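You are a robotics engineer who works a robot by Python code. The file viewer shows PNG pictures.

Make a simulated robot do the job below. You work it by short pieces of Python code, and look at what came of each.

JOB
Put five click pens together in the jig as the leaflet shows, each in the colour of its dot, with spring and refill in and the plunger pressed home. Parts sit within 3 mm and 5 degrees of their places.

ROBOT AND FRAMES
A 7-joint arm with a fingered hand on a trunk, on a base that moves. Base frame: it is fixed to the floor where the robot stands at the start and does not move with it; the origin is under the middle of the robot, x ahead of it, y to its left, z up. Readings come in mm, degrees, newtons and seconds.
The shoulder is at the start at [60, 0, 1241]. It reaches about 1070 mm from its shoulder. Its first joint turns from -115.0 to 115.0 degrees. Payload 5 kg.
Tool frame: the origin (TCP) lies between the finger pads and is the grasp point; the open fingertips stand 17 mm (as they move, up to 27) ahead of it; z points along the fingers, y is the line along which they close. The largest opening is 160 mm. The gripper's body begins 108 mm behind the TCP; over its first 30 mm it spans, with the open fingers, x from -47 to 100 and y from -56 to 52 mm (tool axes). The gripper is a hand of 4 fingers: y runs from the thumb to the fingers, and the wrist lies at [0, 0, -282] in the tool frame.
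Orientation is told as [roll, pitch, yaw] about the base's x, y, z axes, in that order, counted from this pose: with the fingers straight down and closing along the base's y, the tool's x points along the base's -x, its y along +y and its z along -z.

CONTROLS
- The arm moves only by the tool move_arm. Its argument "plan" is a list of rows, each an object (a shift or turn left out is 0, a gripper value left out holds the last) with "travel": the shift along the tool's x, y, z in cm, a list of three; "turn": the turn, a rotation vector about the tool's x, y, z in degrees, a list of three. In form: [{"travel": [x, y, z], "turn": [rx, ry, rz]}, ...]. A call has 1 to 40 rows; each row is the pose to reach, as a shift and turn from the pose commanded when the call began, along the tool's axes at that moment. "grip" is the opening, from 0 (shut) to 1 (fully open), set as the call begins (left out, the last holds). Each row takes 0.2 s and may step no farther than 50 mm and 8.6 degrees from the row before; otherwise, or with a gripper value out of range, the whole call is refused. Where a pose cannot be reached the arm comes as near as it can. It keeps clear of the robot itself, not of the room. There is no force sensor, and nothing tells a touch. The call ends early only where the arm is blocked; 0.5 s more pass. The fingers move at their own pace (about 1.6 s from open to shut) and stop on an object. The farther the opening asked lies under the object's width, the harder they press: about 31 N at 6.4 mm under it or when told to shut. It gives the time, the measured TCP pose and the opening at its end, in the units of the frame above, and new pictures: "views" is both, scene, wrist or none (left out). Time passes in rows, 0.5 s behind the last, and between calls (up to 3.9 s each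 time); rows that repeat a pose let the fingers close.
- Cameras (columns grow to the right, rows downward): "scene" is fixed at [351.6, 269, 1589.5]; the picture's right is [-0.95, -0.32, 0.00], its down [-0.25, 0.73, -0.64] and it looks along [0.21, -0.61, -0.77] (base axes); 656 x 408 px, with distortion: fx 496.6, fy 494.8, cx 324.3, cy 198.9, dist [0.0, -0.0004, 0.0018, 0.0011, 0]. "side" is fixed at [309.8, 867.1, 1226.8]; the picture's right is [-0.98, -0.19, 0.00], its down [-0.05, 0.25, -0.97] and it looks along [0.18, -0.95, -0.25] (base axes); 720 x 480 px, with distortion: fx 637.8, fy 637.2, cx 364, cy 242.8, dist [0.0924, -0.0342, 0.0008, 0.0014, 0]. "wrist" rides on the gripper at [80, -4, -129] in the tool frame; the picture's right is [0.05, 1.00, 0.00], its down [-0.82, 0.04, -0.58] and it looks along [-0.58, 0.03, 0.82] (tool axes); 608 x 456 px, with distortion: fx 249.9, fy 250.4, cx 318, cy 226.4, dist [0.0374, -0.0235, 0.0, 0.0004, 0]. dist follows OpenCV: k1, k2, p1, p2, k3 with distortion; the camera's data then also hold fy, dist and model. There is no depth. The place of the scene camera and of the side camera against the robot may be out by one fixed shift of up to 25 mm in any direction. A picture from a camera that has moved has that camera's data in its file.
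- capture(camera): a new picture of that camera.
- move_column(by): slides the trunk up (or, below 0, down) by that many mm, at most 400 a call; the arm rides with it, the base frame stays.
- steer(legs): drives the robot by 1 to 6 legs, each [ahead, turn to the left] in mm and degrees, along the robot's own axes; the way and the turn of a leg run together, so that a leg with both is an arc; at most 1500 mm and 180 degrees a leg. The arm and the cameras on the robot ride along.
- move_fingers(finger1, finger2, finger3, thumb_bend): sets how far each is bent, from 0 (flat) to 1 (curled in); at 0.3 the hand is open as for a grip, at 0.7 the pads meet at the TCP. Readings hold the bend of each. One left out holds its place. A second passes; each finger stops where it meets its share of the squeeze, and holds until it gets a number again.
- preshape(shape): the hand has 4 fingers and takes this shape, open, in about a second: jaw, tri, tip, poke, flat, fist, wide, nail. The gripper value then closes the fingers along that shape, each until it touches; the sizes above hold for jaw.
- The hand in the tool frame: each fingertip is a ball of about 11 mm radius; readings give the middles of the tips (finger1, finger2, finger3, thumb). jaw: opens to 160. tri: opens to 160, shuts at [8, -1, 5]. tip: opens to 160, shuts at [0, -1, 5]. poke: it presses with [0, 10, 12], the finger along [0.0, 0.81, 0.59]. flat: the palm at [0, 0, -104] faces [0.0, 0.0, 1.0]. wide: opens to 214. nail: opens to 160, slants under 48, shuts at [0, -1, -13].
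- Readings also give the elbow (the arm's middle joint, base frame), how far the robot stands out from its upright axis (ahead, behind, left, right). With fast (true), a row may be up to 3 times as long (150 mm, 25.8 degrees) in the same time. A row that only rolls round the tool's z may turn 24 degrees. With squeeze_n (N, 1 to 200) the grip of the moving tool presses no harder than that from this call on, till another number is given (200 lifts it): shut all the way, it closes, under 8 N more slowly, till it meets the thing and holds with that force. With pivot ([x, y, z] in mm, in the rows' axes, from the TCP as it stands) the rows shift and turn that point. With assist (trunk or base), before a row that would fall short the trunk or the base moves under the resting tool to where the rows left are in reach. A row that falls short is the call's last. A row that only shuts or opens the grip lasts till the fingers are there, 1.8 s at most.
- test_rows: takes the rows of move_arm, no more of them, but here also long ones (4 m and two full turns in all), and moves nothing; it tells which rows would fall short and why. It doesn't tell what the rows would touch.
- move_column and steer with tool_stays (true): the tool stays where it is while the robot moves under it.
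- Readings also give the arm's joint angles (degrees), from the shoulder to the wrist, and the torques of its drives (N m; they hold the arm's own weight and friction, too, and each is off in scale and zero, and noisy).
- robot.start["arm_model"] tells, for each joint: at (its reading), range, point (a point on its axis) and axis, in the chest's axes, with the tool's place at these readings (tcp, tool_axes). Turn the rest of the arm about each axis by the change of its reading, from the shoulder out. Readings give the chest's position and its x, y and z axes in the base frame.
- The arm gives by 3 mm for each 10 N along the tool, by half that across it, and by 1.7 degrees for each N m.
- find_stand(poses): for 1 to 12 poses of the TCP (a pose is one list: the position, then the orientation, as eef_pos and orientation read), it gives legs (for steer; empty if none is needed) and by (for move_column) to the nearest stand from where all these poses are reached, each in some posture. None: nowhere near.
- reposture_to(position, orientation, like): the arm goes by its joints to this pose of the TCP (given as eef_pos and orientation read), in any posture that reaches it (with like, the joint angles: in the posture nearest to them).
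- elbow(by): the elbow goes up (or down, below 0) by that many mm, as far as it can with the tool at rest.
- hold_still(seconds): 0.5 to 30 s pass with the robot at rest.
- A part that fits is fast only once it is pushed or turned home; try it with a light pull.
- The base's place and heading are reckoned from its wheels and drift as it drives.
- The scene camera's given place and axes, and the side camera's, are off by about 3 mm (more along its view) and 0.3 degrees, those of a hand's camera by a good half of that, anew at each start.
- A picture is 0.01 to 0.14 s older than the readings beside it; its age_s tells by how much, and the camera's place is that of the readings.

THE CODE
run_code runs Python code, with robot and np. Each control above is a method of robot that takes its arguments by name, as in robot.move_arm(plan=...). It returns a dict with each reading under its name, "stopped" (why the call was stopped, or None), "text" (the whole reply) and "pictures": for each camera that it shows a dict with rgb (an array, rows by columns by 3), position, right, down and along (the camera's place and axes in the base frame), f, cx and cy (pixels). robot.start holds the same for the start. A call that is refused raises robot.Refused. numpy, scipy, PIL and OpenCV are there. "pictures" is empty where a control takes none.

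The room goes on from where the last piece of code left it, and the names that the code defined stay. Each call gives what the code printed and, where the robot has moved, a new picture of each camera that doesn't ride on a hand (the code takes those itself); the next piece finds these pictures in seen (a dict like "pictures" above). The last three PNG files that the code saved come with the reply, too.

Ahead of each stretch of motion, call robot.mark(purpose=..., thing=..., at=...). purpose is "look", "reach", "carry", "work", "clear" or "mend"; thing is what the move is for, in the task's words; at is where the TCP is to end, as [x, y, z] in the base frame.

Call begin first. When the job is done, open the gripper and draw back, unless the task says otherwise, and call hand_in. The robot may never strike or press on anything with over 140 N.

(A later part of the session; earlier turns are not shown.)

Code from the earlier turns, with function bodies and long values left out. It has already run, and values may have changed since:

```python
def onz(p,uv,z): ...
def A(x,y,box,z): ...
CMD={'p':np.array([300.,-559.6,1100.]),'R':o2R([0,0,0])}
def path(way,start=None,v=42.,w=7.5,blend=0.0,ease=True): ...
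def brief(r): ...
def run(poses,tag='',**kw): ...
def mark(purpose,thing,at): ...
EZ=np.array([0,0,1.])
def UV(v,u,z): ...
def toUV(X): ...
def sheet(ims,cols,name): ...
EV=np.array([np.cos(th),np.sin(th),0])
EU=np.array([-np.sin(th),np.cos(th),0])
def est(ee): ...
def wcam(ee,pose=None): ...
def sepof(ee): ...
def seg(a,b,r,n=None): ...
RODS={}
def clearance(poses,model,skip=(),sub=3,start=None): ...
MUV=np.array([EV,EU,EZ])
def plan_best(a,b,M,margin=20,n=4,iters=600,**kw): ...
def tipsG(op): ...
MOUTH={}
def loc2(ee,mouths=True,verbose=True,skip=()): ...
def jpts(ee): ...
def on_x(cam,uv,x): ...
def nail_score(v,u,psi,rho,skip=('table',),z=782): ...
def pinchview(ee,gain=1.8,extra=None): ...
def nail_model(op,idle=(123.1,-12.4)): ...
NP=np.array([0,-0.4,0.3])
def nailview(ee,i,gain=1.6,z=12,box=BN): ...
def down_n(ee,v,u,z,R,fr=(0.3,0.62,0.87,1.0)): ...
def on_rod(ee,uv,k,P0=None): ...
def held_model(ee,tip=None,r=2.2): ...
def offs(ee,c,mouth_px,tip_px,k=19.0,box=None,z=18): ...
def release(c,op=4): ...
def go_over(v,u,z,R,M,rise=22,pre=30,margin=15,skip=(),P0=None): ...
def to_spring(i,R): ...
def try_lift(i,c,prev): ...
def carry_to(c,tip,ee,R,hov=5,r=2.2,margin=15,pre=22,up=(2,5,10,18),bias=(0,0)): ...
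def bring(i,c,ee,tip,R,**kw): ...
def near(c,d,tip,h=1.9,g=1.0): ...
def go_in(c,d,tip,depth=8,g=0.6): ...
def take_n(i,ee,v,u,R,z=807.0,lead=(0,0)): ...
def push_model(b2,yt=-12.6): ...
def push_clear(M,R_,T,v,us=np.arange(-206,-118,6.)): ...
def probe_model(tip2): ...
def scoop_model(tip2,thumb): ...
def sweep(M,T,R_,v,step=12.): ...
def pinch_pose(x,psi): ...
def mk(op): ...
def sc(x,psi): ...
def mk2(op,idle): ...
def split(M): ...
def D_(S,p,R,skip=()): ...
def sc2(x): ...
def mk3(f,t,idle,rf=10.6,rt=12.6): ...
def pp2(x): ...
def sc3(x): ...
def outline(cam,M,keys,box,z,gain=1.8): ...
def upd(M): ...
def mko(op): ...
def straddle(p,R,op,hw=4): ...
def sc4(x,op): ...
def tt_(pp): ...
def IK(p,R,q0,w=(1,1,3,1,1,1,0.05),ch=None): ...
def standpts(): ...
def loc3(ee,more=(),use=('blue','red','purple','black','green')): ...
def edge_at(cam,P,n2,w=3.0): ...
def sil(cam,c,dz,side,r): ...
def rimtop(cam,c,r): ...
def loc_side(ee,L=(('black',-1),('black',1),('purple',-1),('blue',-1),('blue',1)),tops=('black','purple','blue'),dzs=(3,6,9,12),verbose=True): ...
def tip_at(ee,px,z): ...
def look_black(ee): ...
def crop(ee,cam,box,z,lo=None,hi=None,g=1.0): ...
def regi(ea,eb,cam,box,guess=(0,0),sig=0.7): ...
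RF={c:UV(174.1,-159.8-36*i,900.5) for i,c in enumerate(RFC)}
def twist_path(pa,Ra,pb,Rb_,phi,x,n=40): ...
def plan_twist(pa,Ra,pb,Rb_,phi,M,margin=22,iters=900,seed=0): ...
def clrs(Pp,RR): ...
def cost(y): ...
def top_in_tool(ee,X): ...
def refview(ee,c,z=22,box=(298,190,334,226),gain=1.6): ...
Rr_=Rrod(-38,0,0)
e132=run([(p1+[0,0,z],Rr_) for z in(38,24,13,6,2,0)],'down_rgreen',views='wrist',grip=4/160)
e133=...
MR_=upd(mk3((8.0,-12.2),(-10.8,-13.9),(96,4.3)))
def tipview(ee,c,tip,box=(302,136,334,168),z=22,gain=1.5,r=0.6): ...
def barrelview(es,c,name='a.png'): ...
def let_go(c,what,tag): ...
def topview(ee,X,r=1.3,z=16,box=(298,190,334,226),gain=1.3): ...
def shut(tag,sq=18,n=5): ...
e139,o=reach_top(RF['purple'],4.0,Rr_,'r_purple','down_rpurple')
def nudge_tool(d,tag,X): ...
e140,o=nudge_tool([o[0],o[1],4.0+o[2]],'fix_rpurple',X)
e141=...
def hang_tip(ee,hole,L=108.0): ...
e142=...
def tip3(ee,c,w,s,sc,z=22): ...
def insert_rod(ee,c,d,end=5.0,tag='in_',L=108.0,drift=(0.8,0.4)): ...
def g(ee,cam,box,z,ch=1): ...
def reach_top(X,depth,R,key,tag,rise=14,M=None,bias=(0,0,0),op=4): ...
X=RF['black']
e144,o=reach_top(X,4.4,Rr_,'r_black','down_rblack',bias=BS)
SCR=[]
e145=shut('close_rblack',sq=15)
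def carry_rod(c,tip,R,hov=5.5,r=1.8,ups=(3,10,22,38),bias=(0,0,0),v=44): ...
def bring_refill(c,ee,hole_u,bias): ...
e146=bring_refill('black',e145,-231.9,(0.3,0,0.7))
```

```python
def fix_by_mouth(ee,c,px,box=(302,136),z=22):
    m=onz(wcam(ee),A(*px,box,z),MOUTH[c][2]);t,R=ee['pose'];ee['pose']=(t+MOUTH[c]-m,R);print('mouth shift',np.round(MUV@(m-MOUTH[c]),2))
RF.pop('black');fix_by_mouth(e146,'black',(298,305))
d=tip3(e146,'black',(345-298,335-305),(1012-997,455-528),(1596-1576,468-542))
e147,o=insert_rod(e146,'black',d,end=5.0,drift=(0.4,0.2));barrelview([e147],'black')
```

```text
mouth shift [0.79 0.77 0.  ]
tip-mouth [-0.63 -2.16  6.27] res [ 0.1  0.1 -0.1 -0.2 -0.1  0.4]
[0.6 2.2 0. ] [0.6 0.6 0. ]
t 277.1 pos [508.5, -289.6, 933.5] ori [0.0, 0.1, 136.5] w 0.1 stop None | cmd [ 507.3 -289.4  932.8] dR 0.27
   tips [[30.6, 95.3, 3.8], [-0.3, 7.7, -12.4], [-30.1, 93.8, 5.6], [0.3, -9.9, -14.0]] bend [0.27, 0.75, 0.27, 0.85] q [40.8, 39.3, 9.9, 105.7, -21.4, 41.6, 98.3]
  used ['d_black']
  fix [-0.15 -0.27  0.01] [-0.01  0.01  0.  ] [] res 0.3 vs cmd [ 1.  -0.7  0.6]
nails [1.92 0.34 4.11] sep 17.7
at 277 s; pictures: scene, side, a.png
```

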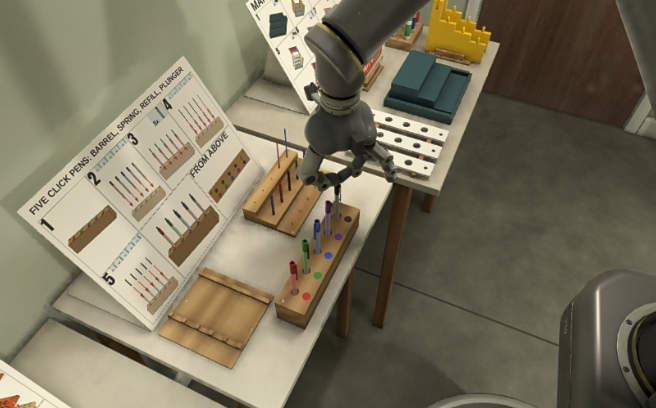

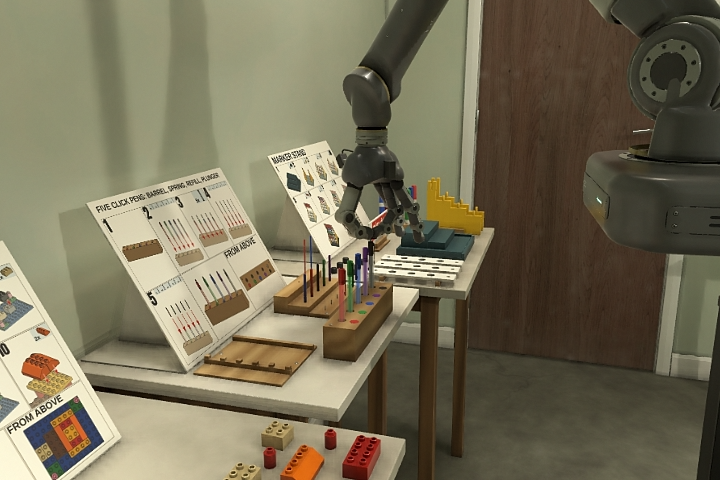

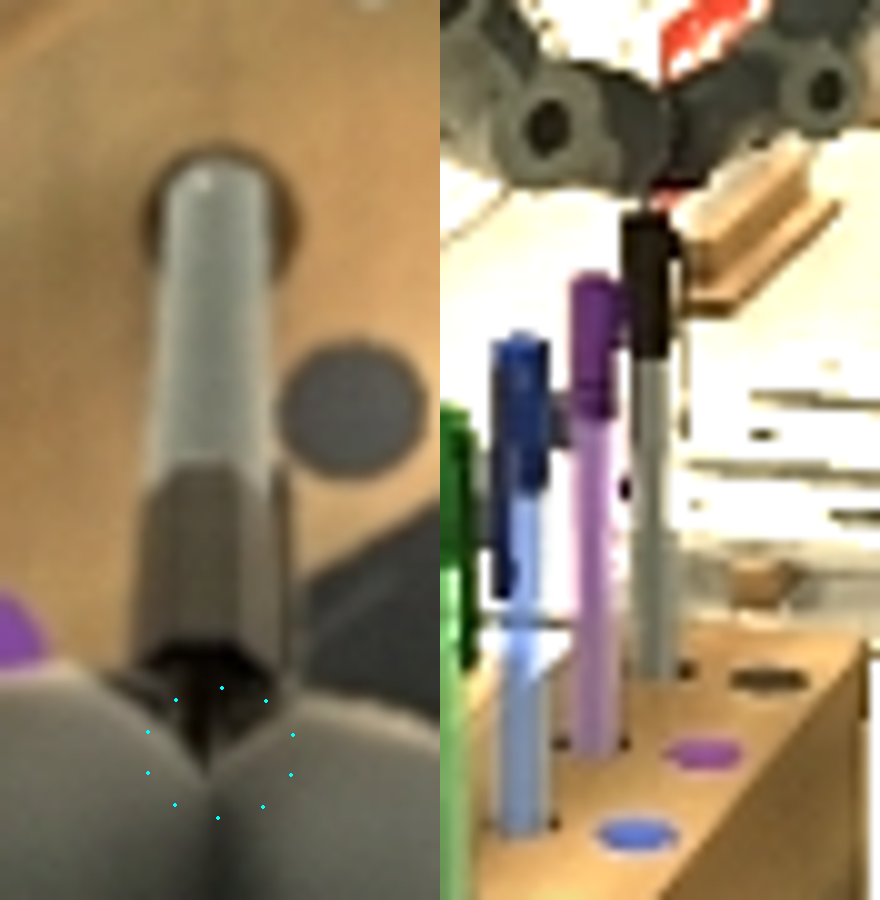

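```python
e148=let_go('black','refill','rel_rblack');barrelview([e147,e148],'black')
```

```text
t 278.4 pos [508.5, -289.7, 933.9] ori [0.0, 0.1, 136.5] w 3.0 stop None | cmd [ 507.3 -289.4  932.8] dR 0.27
   tips [[30.0, 122.6, -12.5], [-0.1, 12.2, -11.6], [-30.1, 120.9, -11.8], [-0.1, -15.0, -13.9]] bend [0.03, 0.73, 0.03, 0.85] q [40.8, 39.3, 9.9, 105.7, -21.4, 41.5, 98.3]
at 278 s; pictures: scene, side, a.png
```

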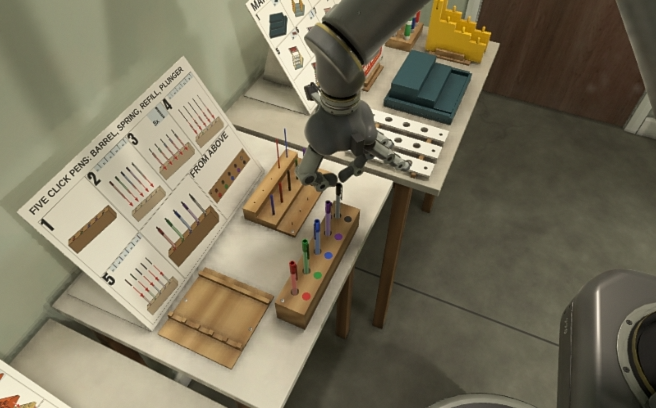

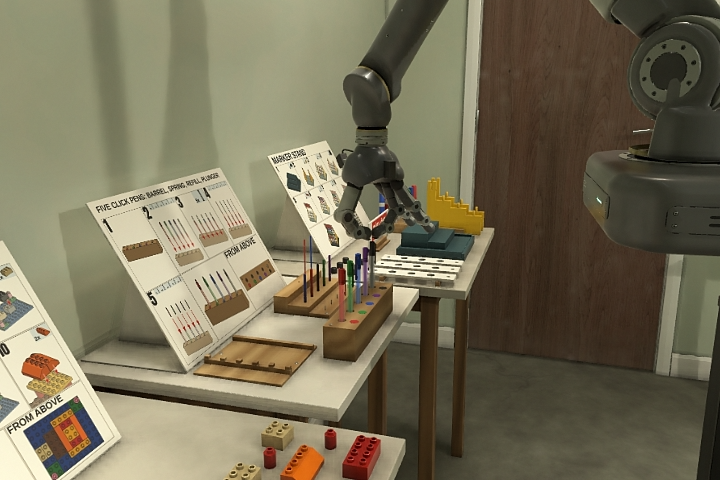

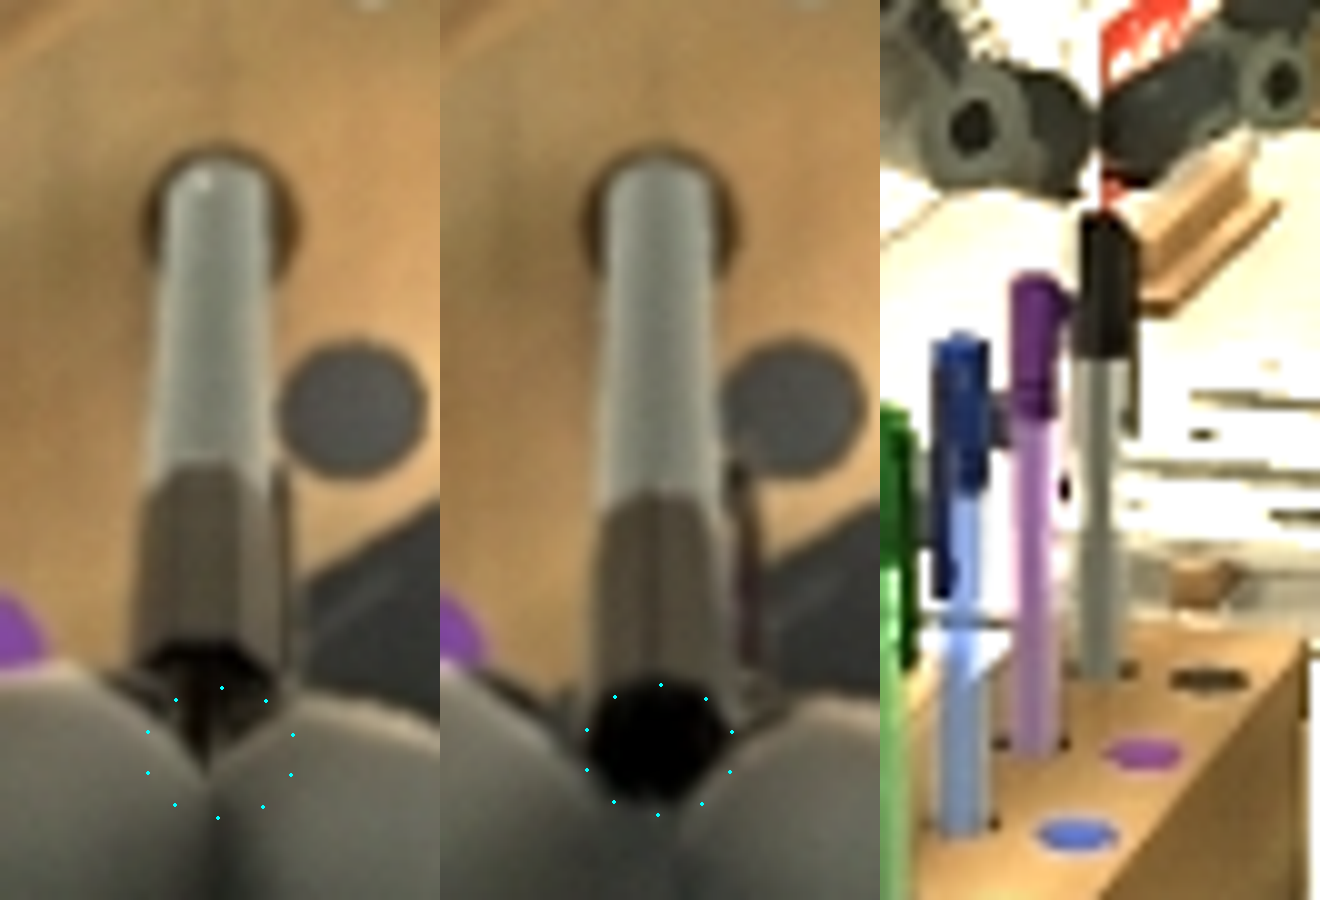

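```python
def take_refill(c,bias):
    X=RF[c];mark('reach',c+' refill',X-[0,0,4.5])
    a,o=reach_top(X,4.5,Rr_,'r_'+c,'down_r'+c,bias=bias);ims=[topview(a,X,gain=1.6)];b=None
    if abs(o[0])<1.3 and abs(o[1])<1.4 and -5.4<o[2]<-3.9:
        b=shut('close_r'+c,sq=15);ims.append(topview(b,X,gain=1.6))
    sheet(ims,2,'a.png');return a,b
e149,e150=take_refill('red',(0.5,-0.5,1.5))
```

```text
best len 195 clr 17.4 wrist 533
  clear: [('f2-r_blue', 12.5, 9), ('f2-clip_black', 13.0, 0), ('f2-b_black', 13.6, 0), ('th-clip_black', 15.1, 0), ('th-b_black', 16.2, 0), ('th-clip_purple', 25.9, 0)]
11 every row is in reach
t 281.4 pos [671.0, -392.4, 895.6] ori [0.0, 0.1, 136.5] w 3.1 stop None | cmd [ 671.  -391.3  894.9] dR 0.27
   tips [[30.0, 123.4, -14.0], [-0.1, 12.2, -11.6], [-30.1, 125.8, -15.6], [-0.1, -15.0, -13.9]] bend [0.02, 0.73, 0.01, 0.85] q [36.4, 67.0, 7.9, 55.1, -27.3, 68.3, 85.9]
  fix [-0.47 -0.38  0.15] [-0.    0.01  0.  ] [] res 0.7 vs cmd [ 0.2 -1.6  1.2]
  used ['blue', 'red', 'purple', 'black']
top in tool [-0.41 -1.03 -4.85]
t 282.9 pos [670.9, -392.1, 896.0] ori [0.0, 0.1, 136.5] w 0.0 stop None | cmd [ 671.  -391.3  894.9] dR 0.27
   tips [[29.8, 106.9, -1.6], [-0.3, 8.1, -10.6], [-30.0, 103.2, 1.0], [-0.1, -10.4, -14.2]] bend [0.15, 0.75, 0.2, 0.84] q [36.4, 67.0, 7.9, 55.2, -27.3, 68.3, 85.9]
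  fix [-0.39 -0.27  0.39] [0.01 0.01 0.01] [] res 1.6 vs cmd [ 0.1 -1.2  1.8]
  used ['red', 'purple']
sep 18.8
at 283 s; pictures: scene, side, a.png
```

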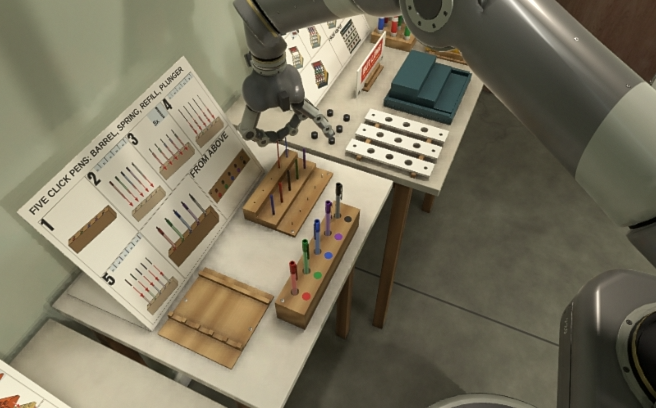

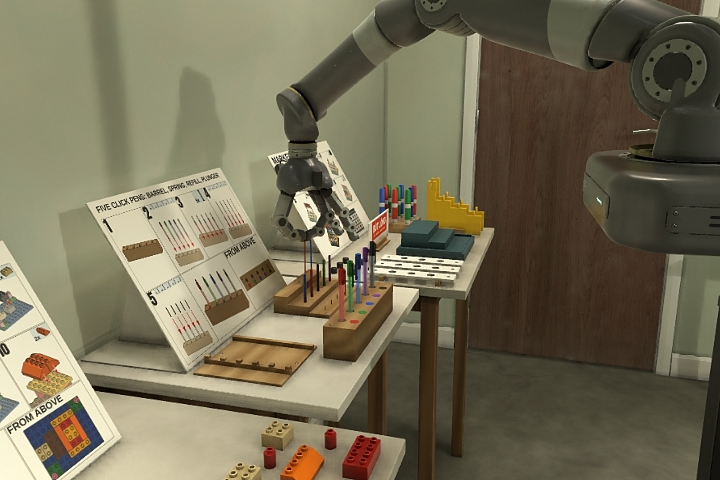

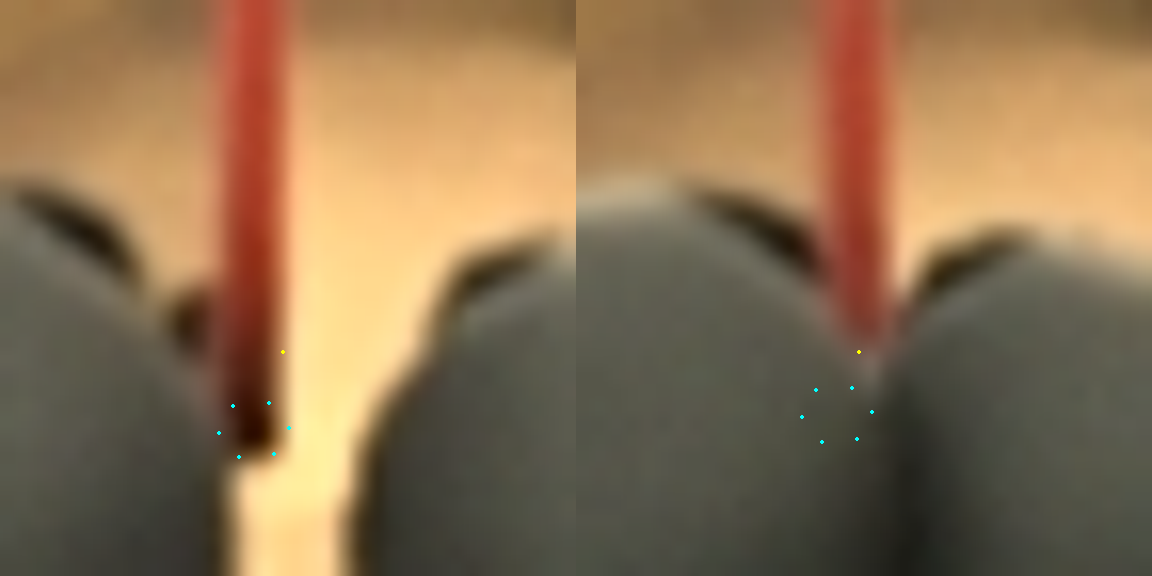

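```python
mark('carry','red refill',MOUTH['red']+[0,0,5])
e151=run([(CMD['p']+[0,0,z],CMD['R']) for z in(3,9,15)],'try_rred',views='wrist');loc3(e151);print(sepof(e151))
sheet([crop(e,'wrist',(298,190,334,226),12,10,200,0.7) for e in(e150,e151,e146,e142)]+[crop(e,'wrist',(300,140,336,176),12,10,200,0.7) for e in(e150,e151,e146,e142)],4,'a.png')
```

```text
t 283.9 pos [671.3, -391.9, 909.6] ori [-0.1, 0.2, 136.4] w 0.0 stop None | cmd [ 671.  -391.3  909.9] dR 0.27
   tips [[30.0, 108.7, -1.5], [-0.3, 8.1, -10.6], [-29.5, 97.6, 3.9], [-0.1, -10.4, -14.2]] bend [0.15, 0.75, 0.24, 0.84] q [36.3, 65.6, 7.8, 55.6, -27.3, 69.4, 85.5]
  fix [-0.51 -0.44  0.2 ] [-0.01  0.01  0.  ] [] res 1.3 vs cmd [ 0.3 -1.3  0.8]
  used ['purple']
18.848076824970764
at 284 s; pictures: scene, side, a.png
```

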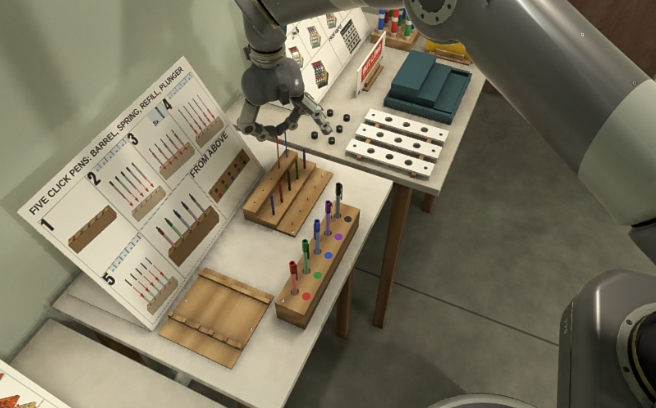

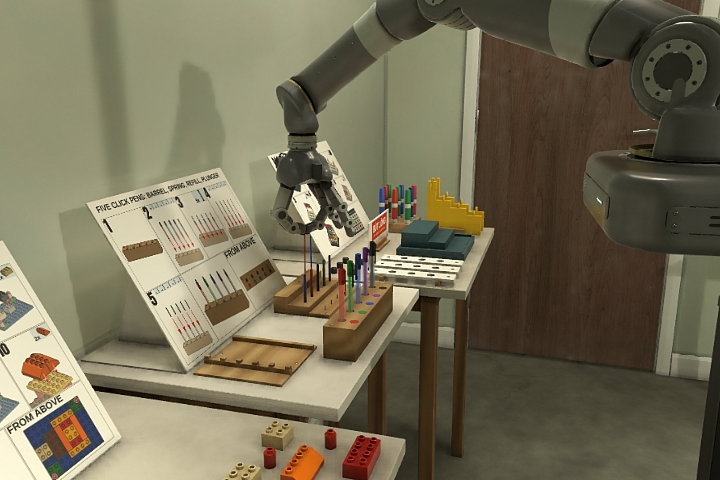

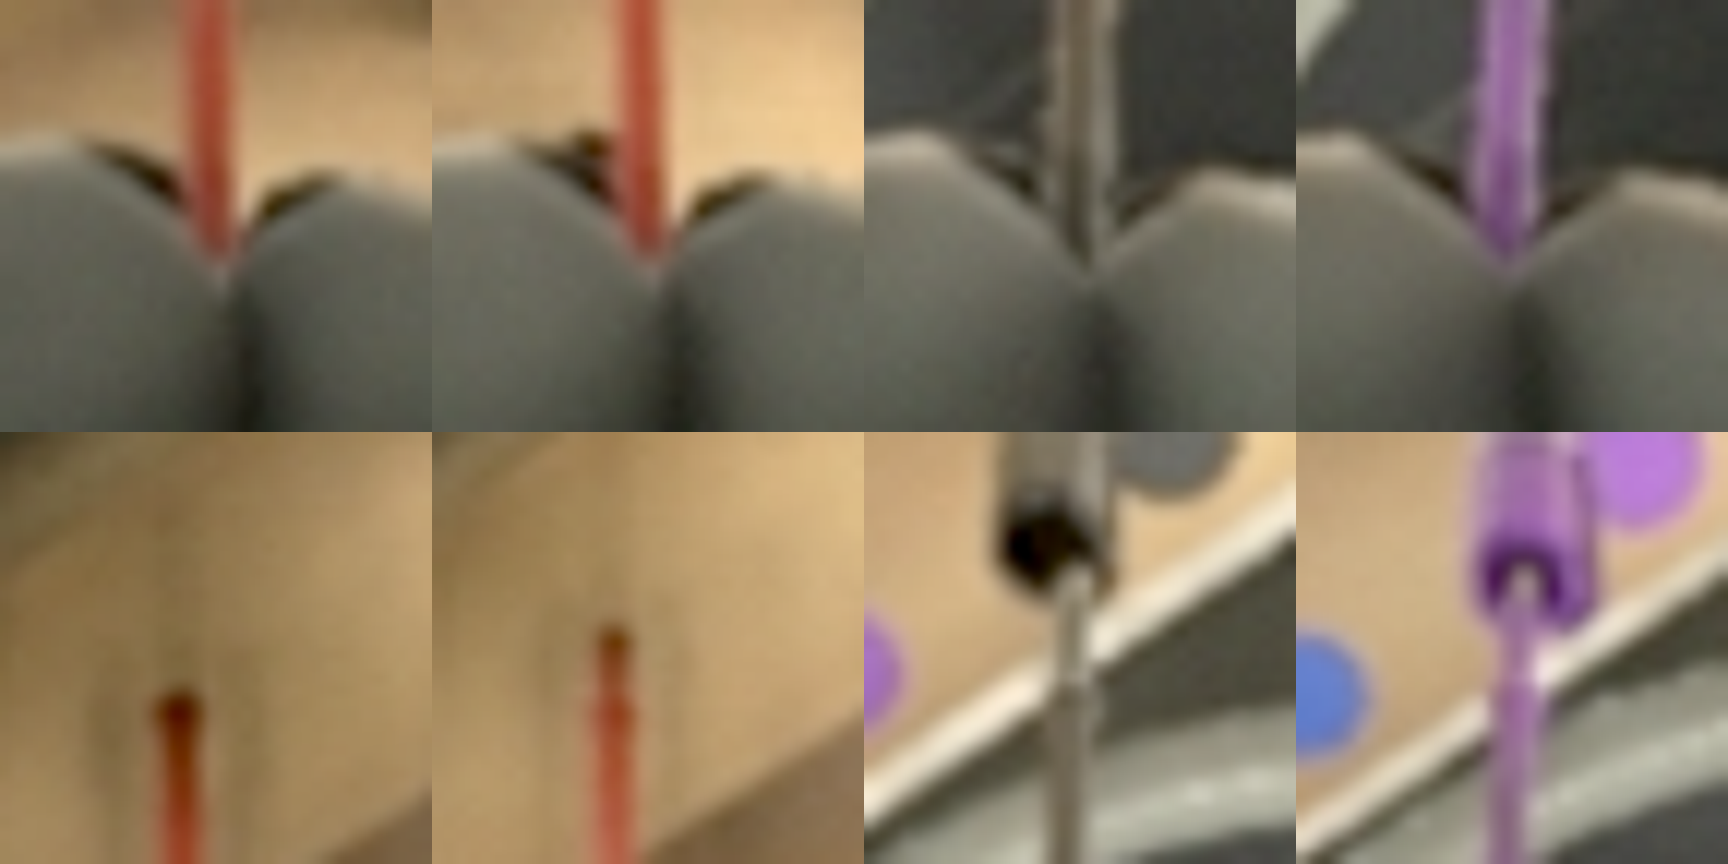

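```python
tipR=hang_tip(e151,UV(174.1,-267.9,816.5));print(np.round(tipR,2));RODS.pop('r_red',None);RF.pop('red')
ps,cl_,ok=carry_rod('red',tipR,Rr_,ups=(5,16),bias=(-0.5,0,0.7),v=46)
if ok and cl_>8:
    e152=run(ps,'hov_red',views='wrist');loc2(e152);tipview(e152,'red',tipR)
```

```text
[ -0.84  -1.32 108.29]
  best len 337 clr 15.8 wrist 487
13
  clear: [('part-p_black', 16.4, 1), ('part-p_red', 17.6, 1), ('part-st3', 24.8, 0), ('part-clip_green', 25.0, 6), ('part-b_green', 27.3, 6), ('part-p_green', 32.3, 0)]
every row is in reach
t 286.9 pos [525.1, -108.4, 1041.1] ori [0.0, 0.2, 136.5] w 0.0 stop None | cmd [ 525.5 -109.4 1042.1] dR 0.32
   tips [[30.0, 108.7, -1.5], [-0.3, 8.1, -10.6], [-29.5, 97.6, 3.9], [-0.1, -10.4, -14.2]] bend [0.15, 0.75, 0.24, 0.84] q [23.9, 21.9, 12.4, 115.3, -20.1, 50.4, 112.8]
  used ['m_blue', 'm_purple']
  fix [-0.44 -0.74  0.01] [-0.02  0.02 -0.03] [] res 2.6 vs cmd [-0.6  0.3 -1.2]
tip [0.12 0.11 3.6 ] sep 18.8
at 287 s; pictures: scene, side, a.png
```

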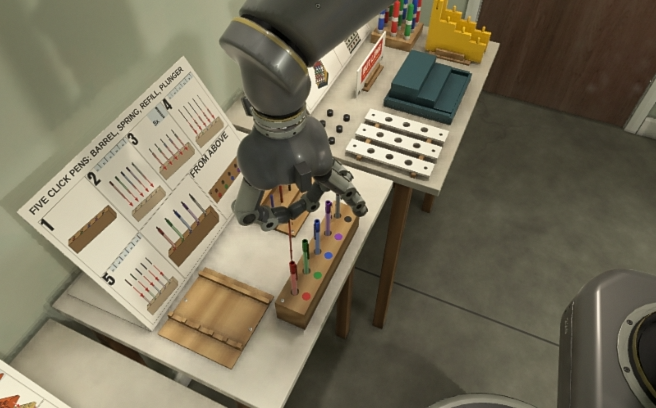

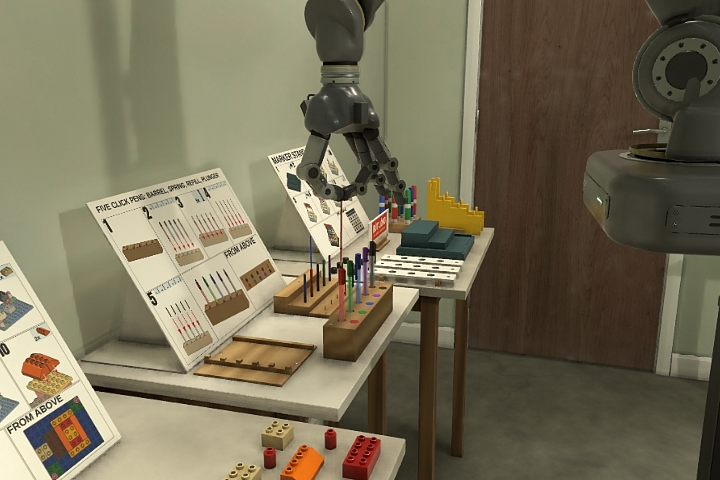

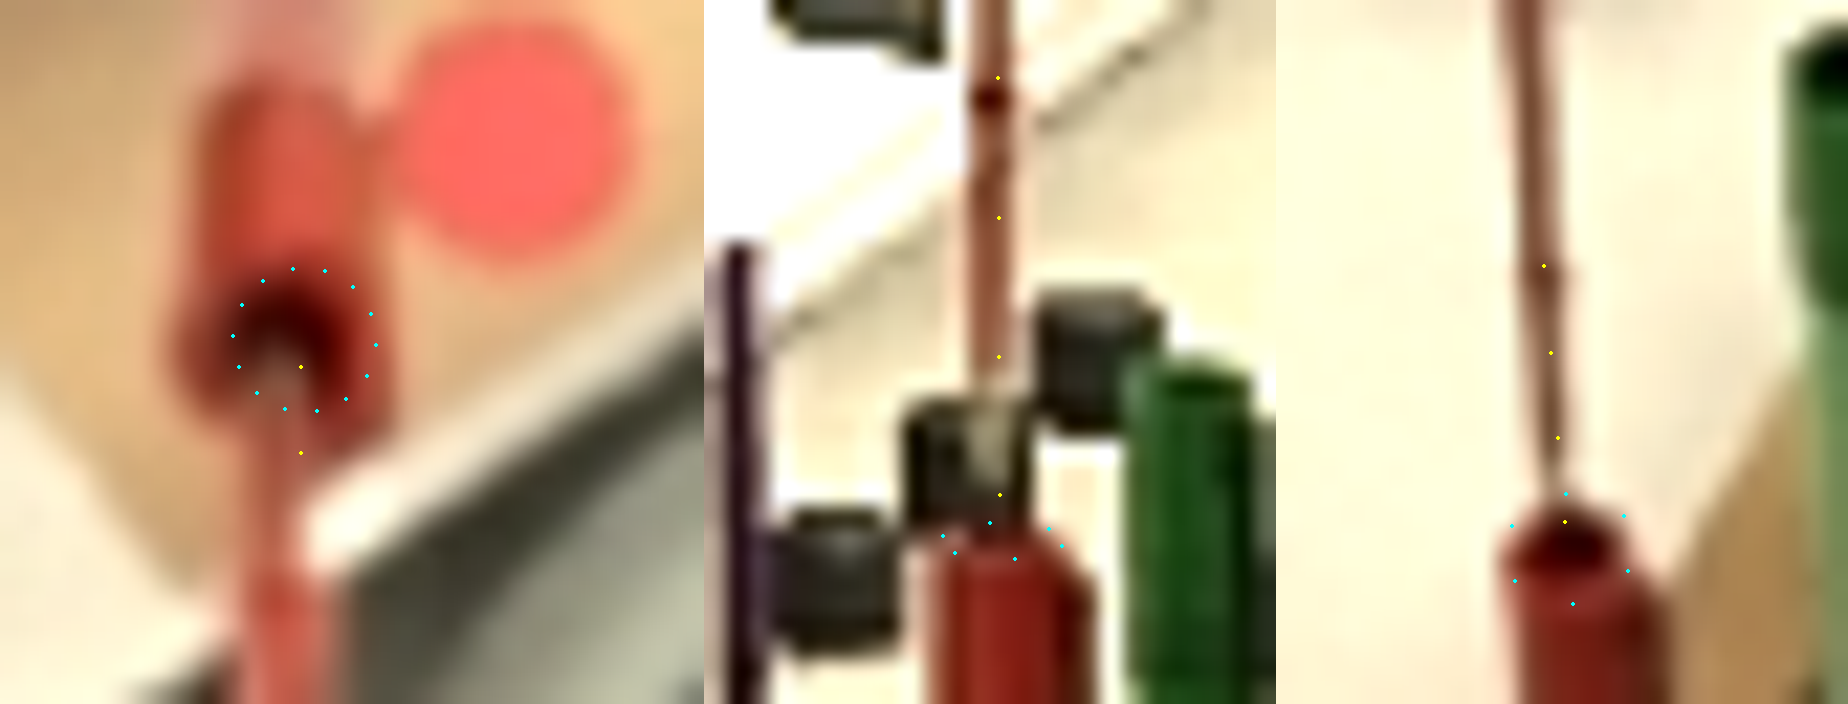

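```python
fix_by_mouth(e152,'red',(283,340))
d=tip3(e152,'red',(275-283,335-340),(991-997,487-540),(1560-1570,508-548))
e153,o=insert_rod(e152,'red',d,end=5.5,drift=(1.2,0.8));barrelview([e153],'red')
```

```text
mouth shift [0.57 0.78 0.  ]
tip-mouth [ 0.96 -0.47  3.74] res [ 0.5  0.6 -0.7  0.2 -0.2  0.1]
[-1.   0.5  0. ] [-0.6  0.9  0. ]
t 289.1 pos [524.4, -109.2, 935.4] ori [0.0, 0.1, 136.4] w 0.0 stop None | cmd [ 525.  -108.5  935.8] dR 0.18
   tips [[30.0, 108.7, -1.5], [-0.3, 8.1, -10.6], [-29.5, 97.6, 3.9], [-0.1, -10.4, -14.2]] bend [0.15, 0.75, 0.24, 0.84] q [22.1, 33.6, 10.4, 116.7, -20.4, 35.4, 120.7]
  used ['jig_screw', 'd_red', 'd_purple', 'm_blue', 'm_purple']
  fix [-0.68 -0.11 -0.43] [-0.01  0.02  0.02] [] res 4.2 vs cmd [-1.1 -1.1  0.2]
nails [-1.13 -1.44  6.74] sep 18.8
at 289 s; pictures: scene, side, a.png
```

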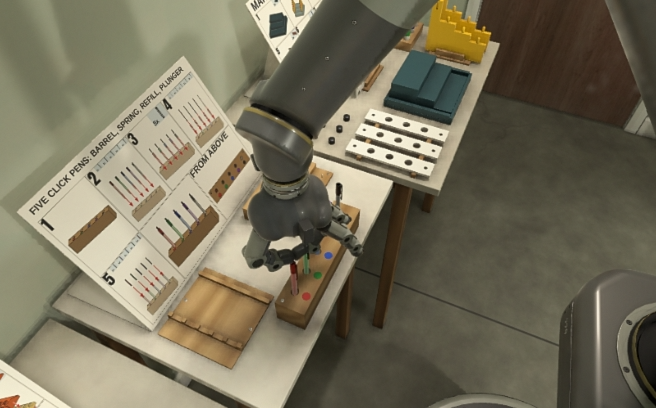

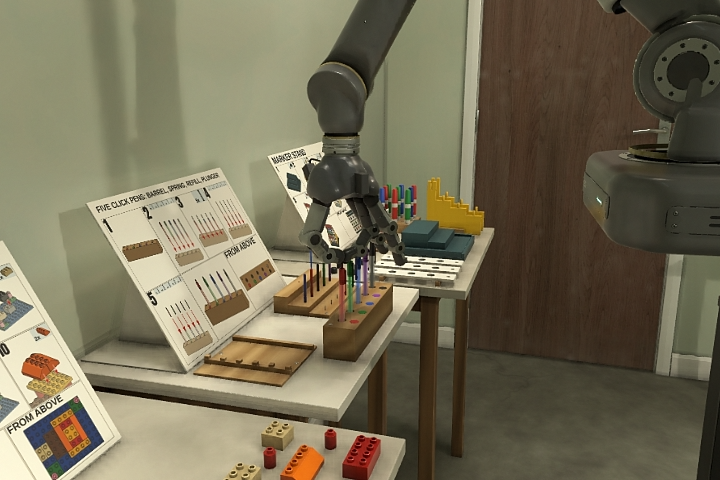

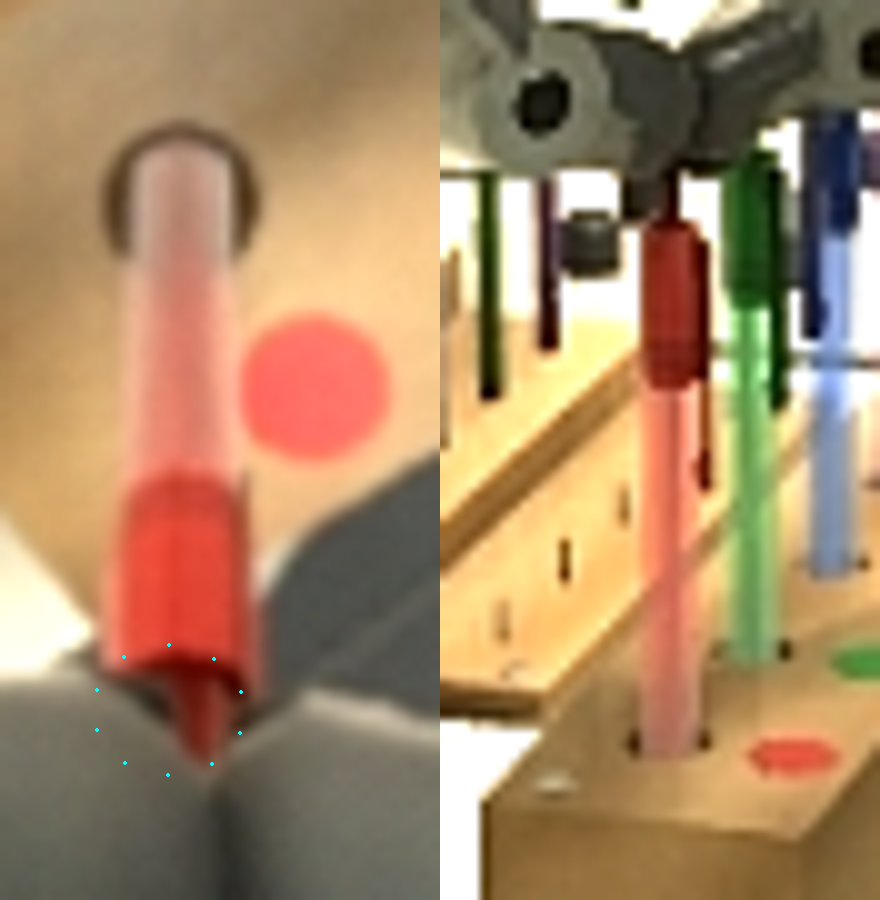

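```python
e154=let_go('red','refill','rel_rred');barrelview([e153,e154],'red','b.png')
a=e154['pictures']['wrist']['rgb'][203:210,312:317].mean((0,1));print(a)
if a[0]<45:
    e155,e156=take_refill('blue',(0.2,-1.3,1.4))
```

```text
t 290.2 pos [524.3, -109.1, 935.9] ori [0.0, 0.1, 136.5] w 3.6 stop None | cmd [ 525.  -108.5  935.8] dR 0.27
   tips [[30.3, 121.5, -11.1], [0.2, 12.1, -12.8], [-30.3, 124.2, -13.8], [0.0, -13.6, -14.6]] bend [0.04, 0.74, 0.02, 0.85] q [22.1, 33.5, 10.4, 116.8, -20.4, 35.4, 120.8]
[27.88571429  2.82857143  1.77142857]
  best len 350 clr 17.9 wrist 477
  clear: [('th-clip_red', 17.2, 0), ('f1-clip_black', 17.4, 2), ('f2-clip_red', 17.6, 0), ('th-b_red', 17.8, 0), ('f2-clip_green', 17.9, 1), ('f1-b_black', 18.0, 2)]
15 every row is in reach
t 293.6 pos [670.7, -427.4, 896.7] ori [-0.1, 0.1, 136.4] w 3.6 stop None | cmd [ 667.8 -426.3  895. ] dR 0.21
   tips [[29.8, 124.5, -14.6], [0.2, 12.1, -12.8], [-30.3, 123.8, -14.5], [0.0, -13.6, -14.6]] bend [0.01, 0.74, 0.02, 0.85] q [38.1, 70.7, 7.5, 47.6, -28.3, 73.0, 81.4]
  fix [-0.68 -0.45 -0.04] [-0.01  0.01  0.02] [] res 0.6 vs cmd [ 1.6 -0.8  1.9]
  used ['blue', 'green']
top in tool [-0.84  1.27 -4.04]
t 295.1 pos [670.8, -427.3, 896.7] ori [-0.1, 0.1, 136.5] w 0.0 stop None | cmd [ 667.8 -426.3  895. ] dR 0.29
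   tips [[29.9, 105.0, -0.3], [-0.1, 8.4, -12.2], [-30.9, 103.7, 0.4], [-0.2, -9.9, -13.9]] bend [0.18, 0.75, 0.2, 0.85] q [38.1, 70.6, 7.6, 47.7, -28.3, 72.9, 81.4]
  fix [-0.61 -0.42 -0.01] [-0.01  0.01  0.01] [] res 0.7 vs cmd [ 1.7 -0.7  2. ]
  used ['blue', 'red', 'green']
sep 18.4
at 295 s; pictures: scene, side, b.png, a.png
```

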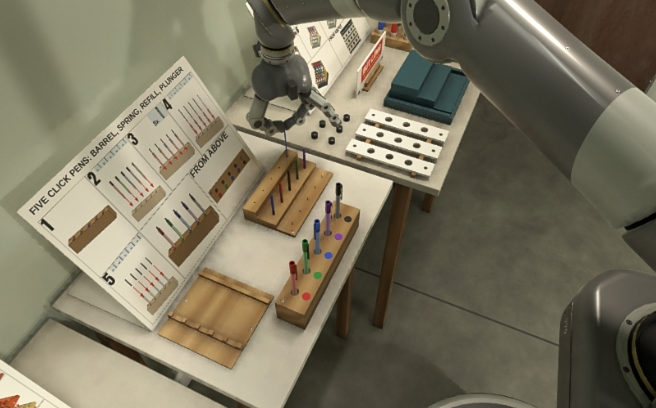

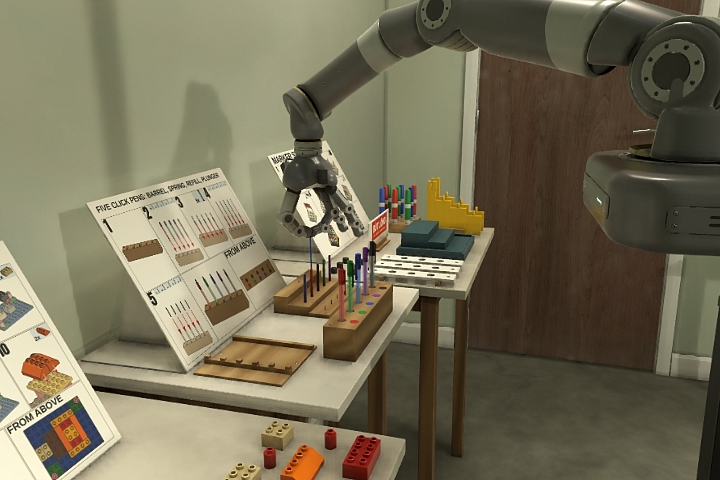

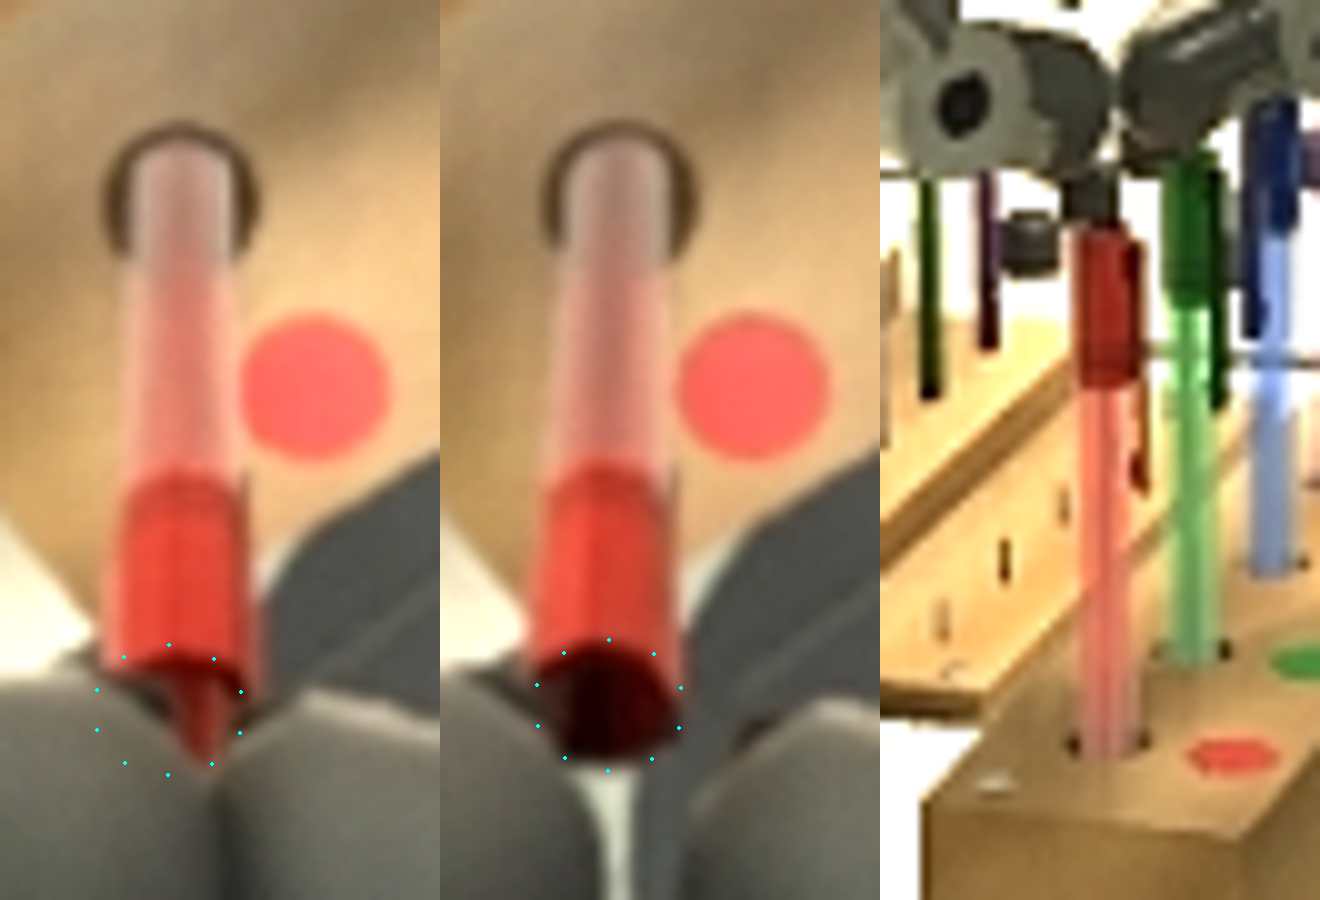

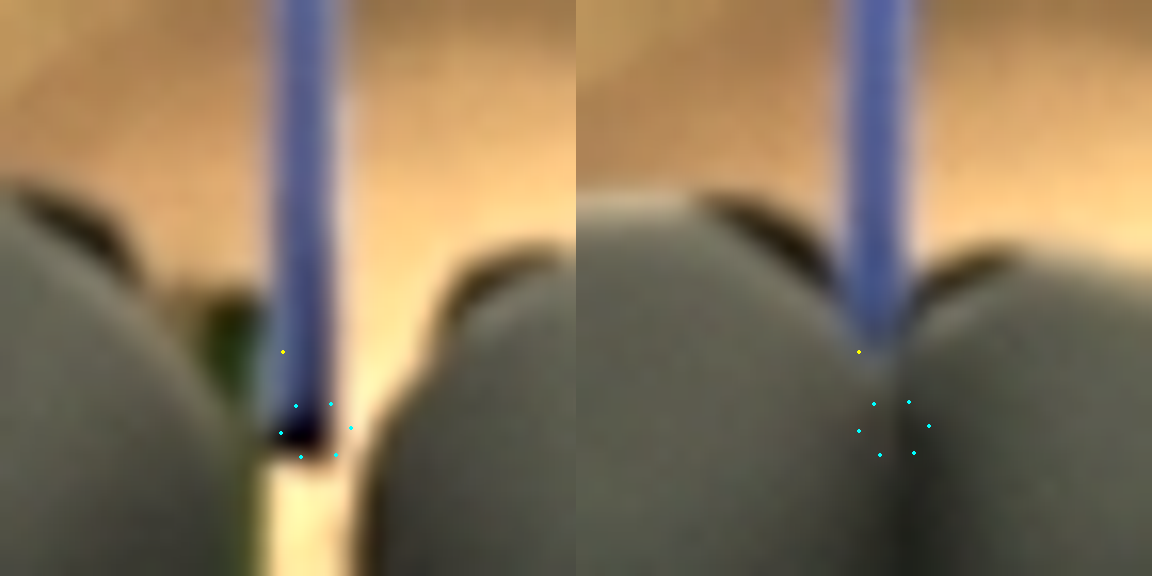

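```python
e157=bring_refill('blue',e156,-303.9,(-0.5,0,0))
print(brief(e157) if callable(brief) else '')
```

```text
[ -1.38   1.41 108.28]
  best len 291 clr 16.1 wrist 509
14
  clear: [('part-p_green', 16.1, 1), ('part-p_black', 24.6, 1), ('part-p_purple', 29.3, 0), ('part-clip_purple', 29.8, 5), ('part-st3', 32.2, 0), ('part-b_purple', 32.4, 5)]
every row is in reach
t 298.4 pos [519.1, -199.8, 1042.6] ori [0.0, 0.1, 136.5] w 0.0 stop None | cmd [ 518.8 -199.1 1042.4] dR 0.27
   tips [[30.1, 95.8, 3.4], [0.0, 7.6, -12.0], [-30.2, 95.5, 3.7], [0.2, -10.0, -15.6]] bend [0.26, 0.75, 0.27, 0.85] q [34.5, 24.5, 13.2, 110.9, -21.6, 52.8, 102.5]
  used []
  fix [0. 0. 0.] [0. 0. 0.] [] res 0 vs cmd [ 0.8 -0.6  0.8]
tip [ 1.44 -0.77  6.33] sep 18.0
t 298.4 pos [519.1, -199.8, 1042.6] ori [0.0, 0.1, 136.5] w 0.0 stop None | cmd [ 518.8 -199.1 1042.4] dR 0.27
   tips [[30.1, 95.8, 3.4], [0.0, 7.6, -12.0], [-30.2, 95.5, 3.7], [0.2, -10.0, -15.6]] bend [0.26, 0.75, 0.27, 0.85] q [34.5, 24.5, 13.2, 110.9, -21.6, 52.8, 102.5]
None
at 298 s; pictures: scene, side, a.png
```

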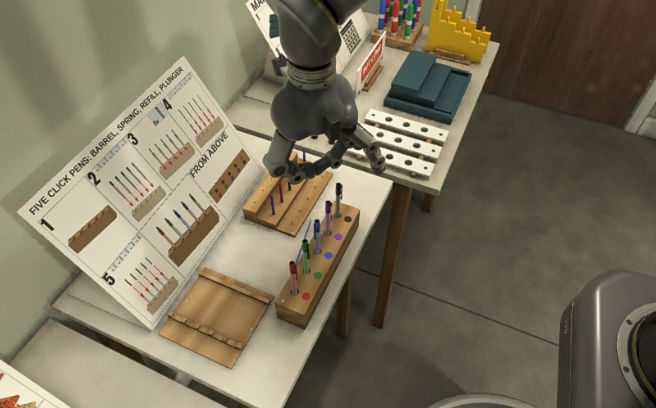

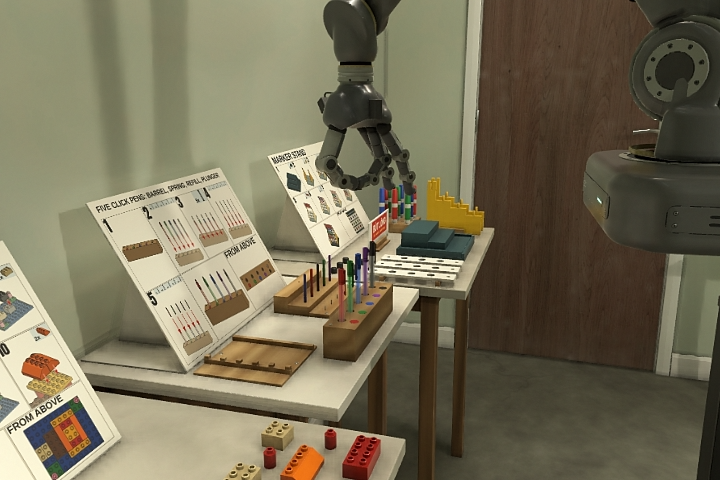

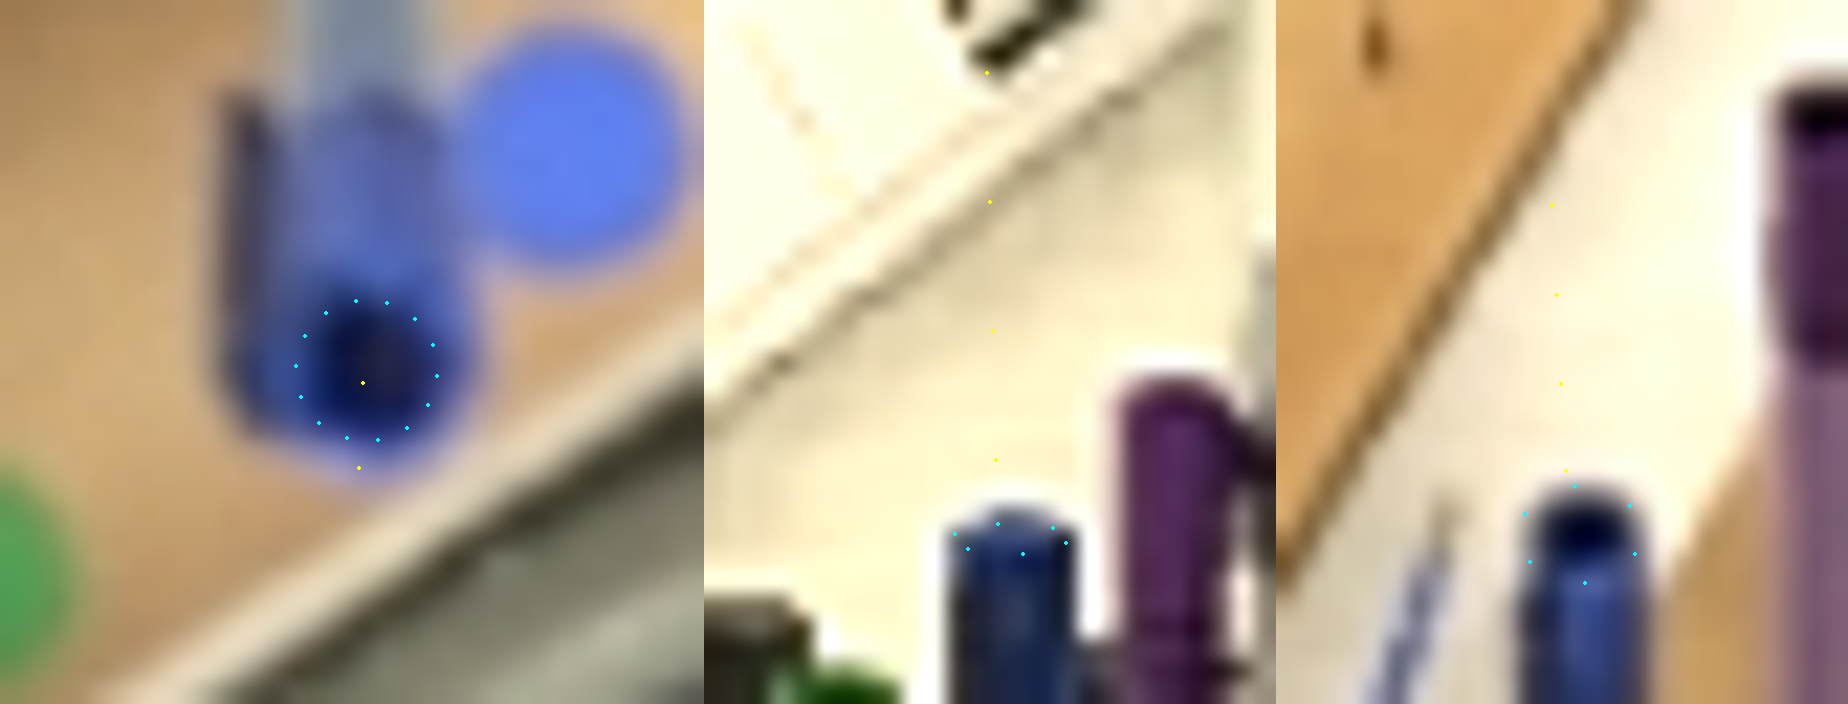

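```python
from PIL import Image
import cv2
S=robot.capture(camera='scene')['pictures']['scene']; D=robot.capture(camera='side')['pictures']['side']; W=robot.capture(camera='wrist')['pictures']['wrist']
def zoom(p,box,z):
    im=Image.fromarray(p['rgb']).crop(box); return im.resize((im.width*z,im.height*z),Image.BICUBIC)
zoom(S,(230,160,380,340),6).save('a.png')
zoom(D,(260,235,410,375),7).save('b.png')
zoom(W,(0,0,608,456),2).save('c.png')
import inspect
```

```text
at 298 s; pictures: a.png, b.png, c.png
```

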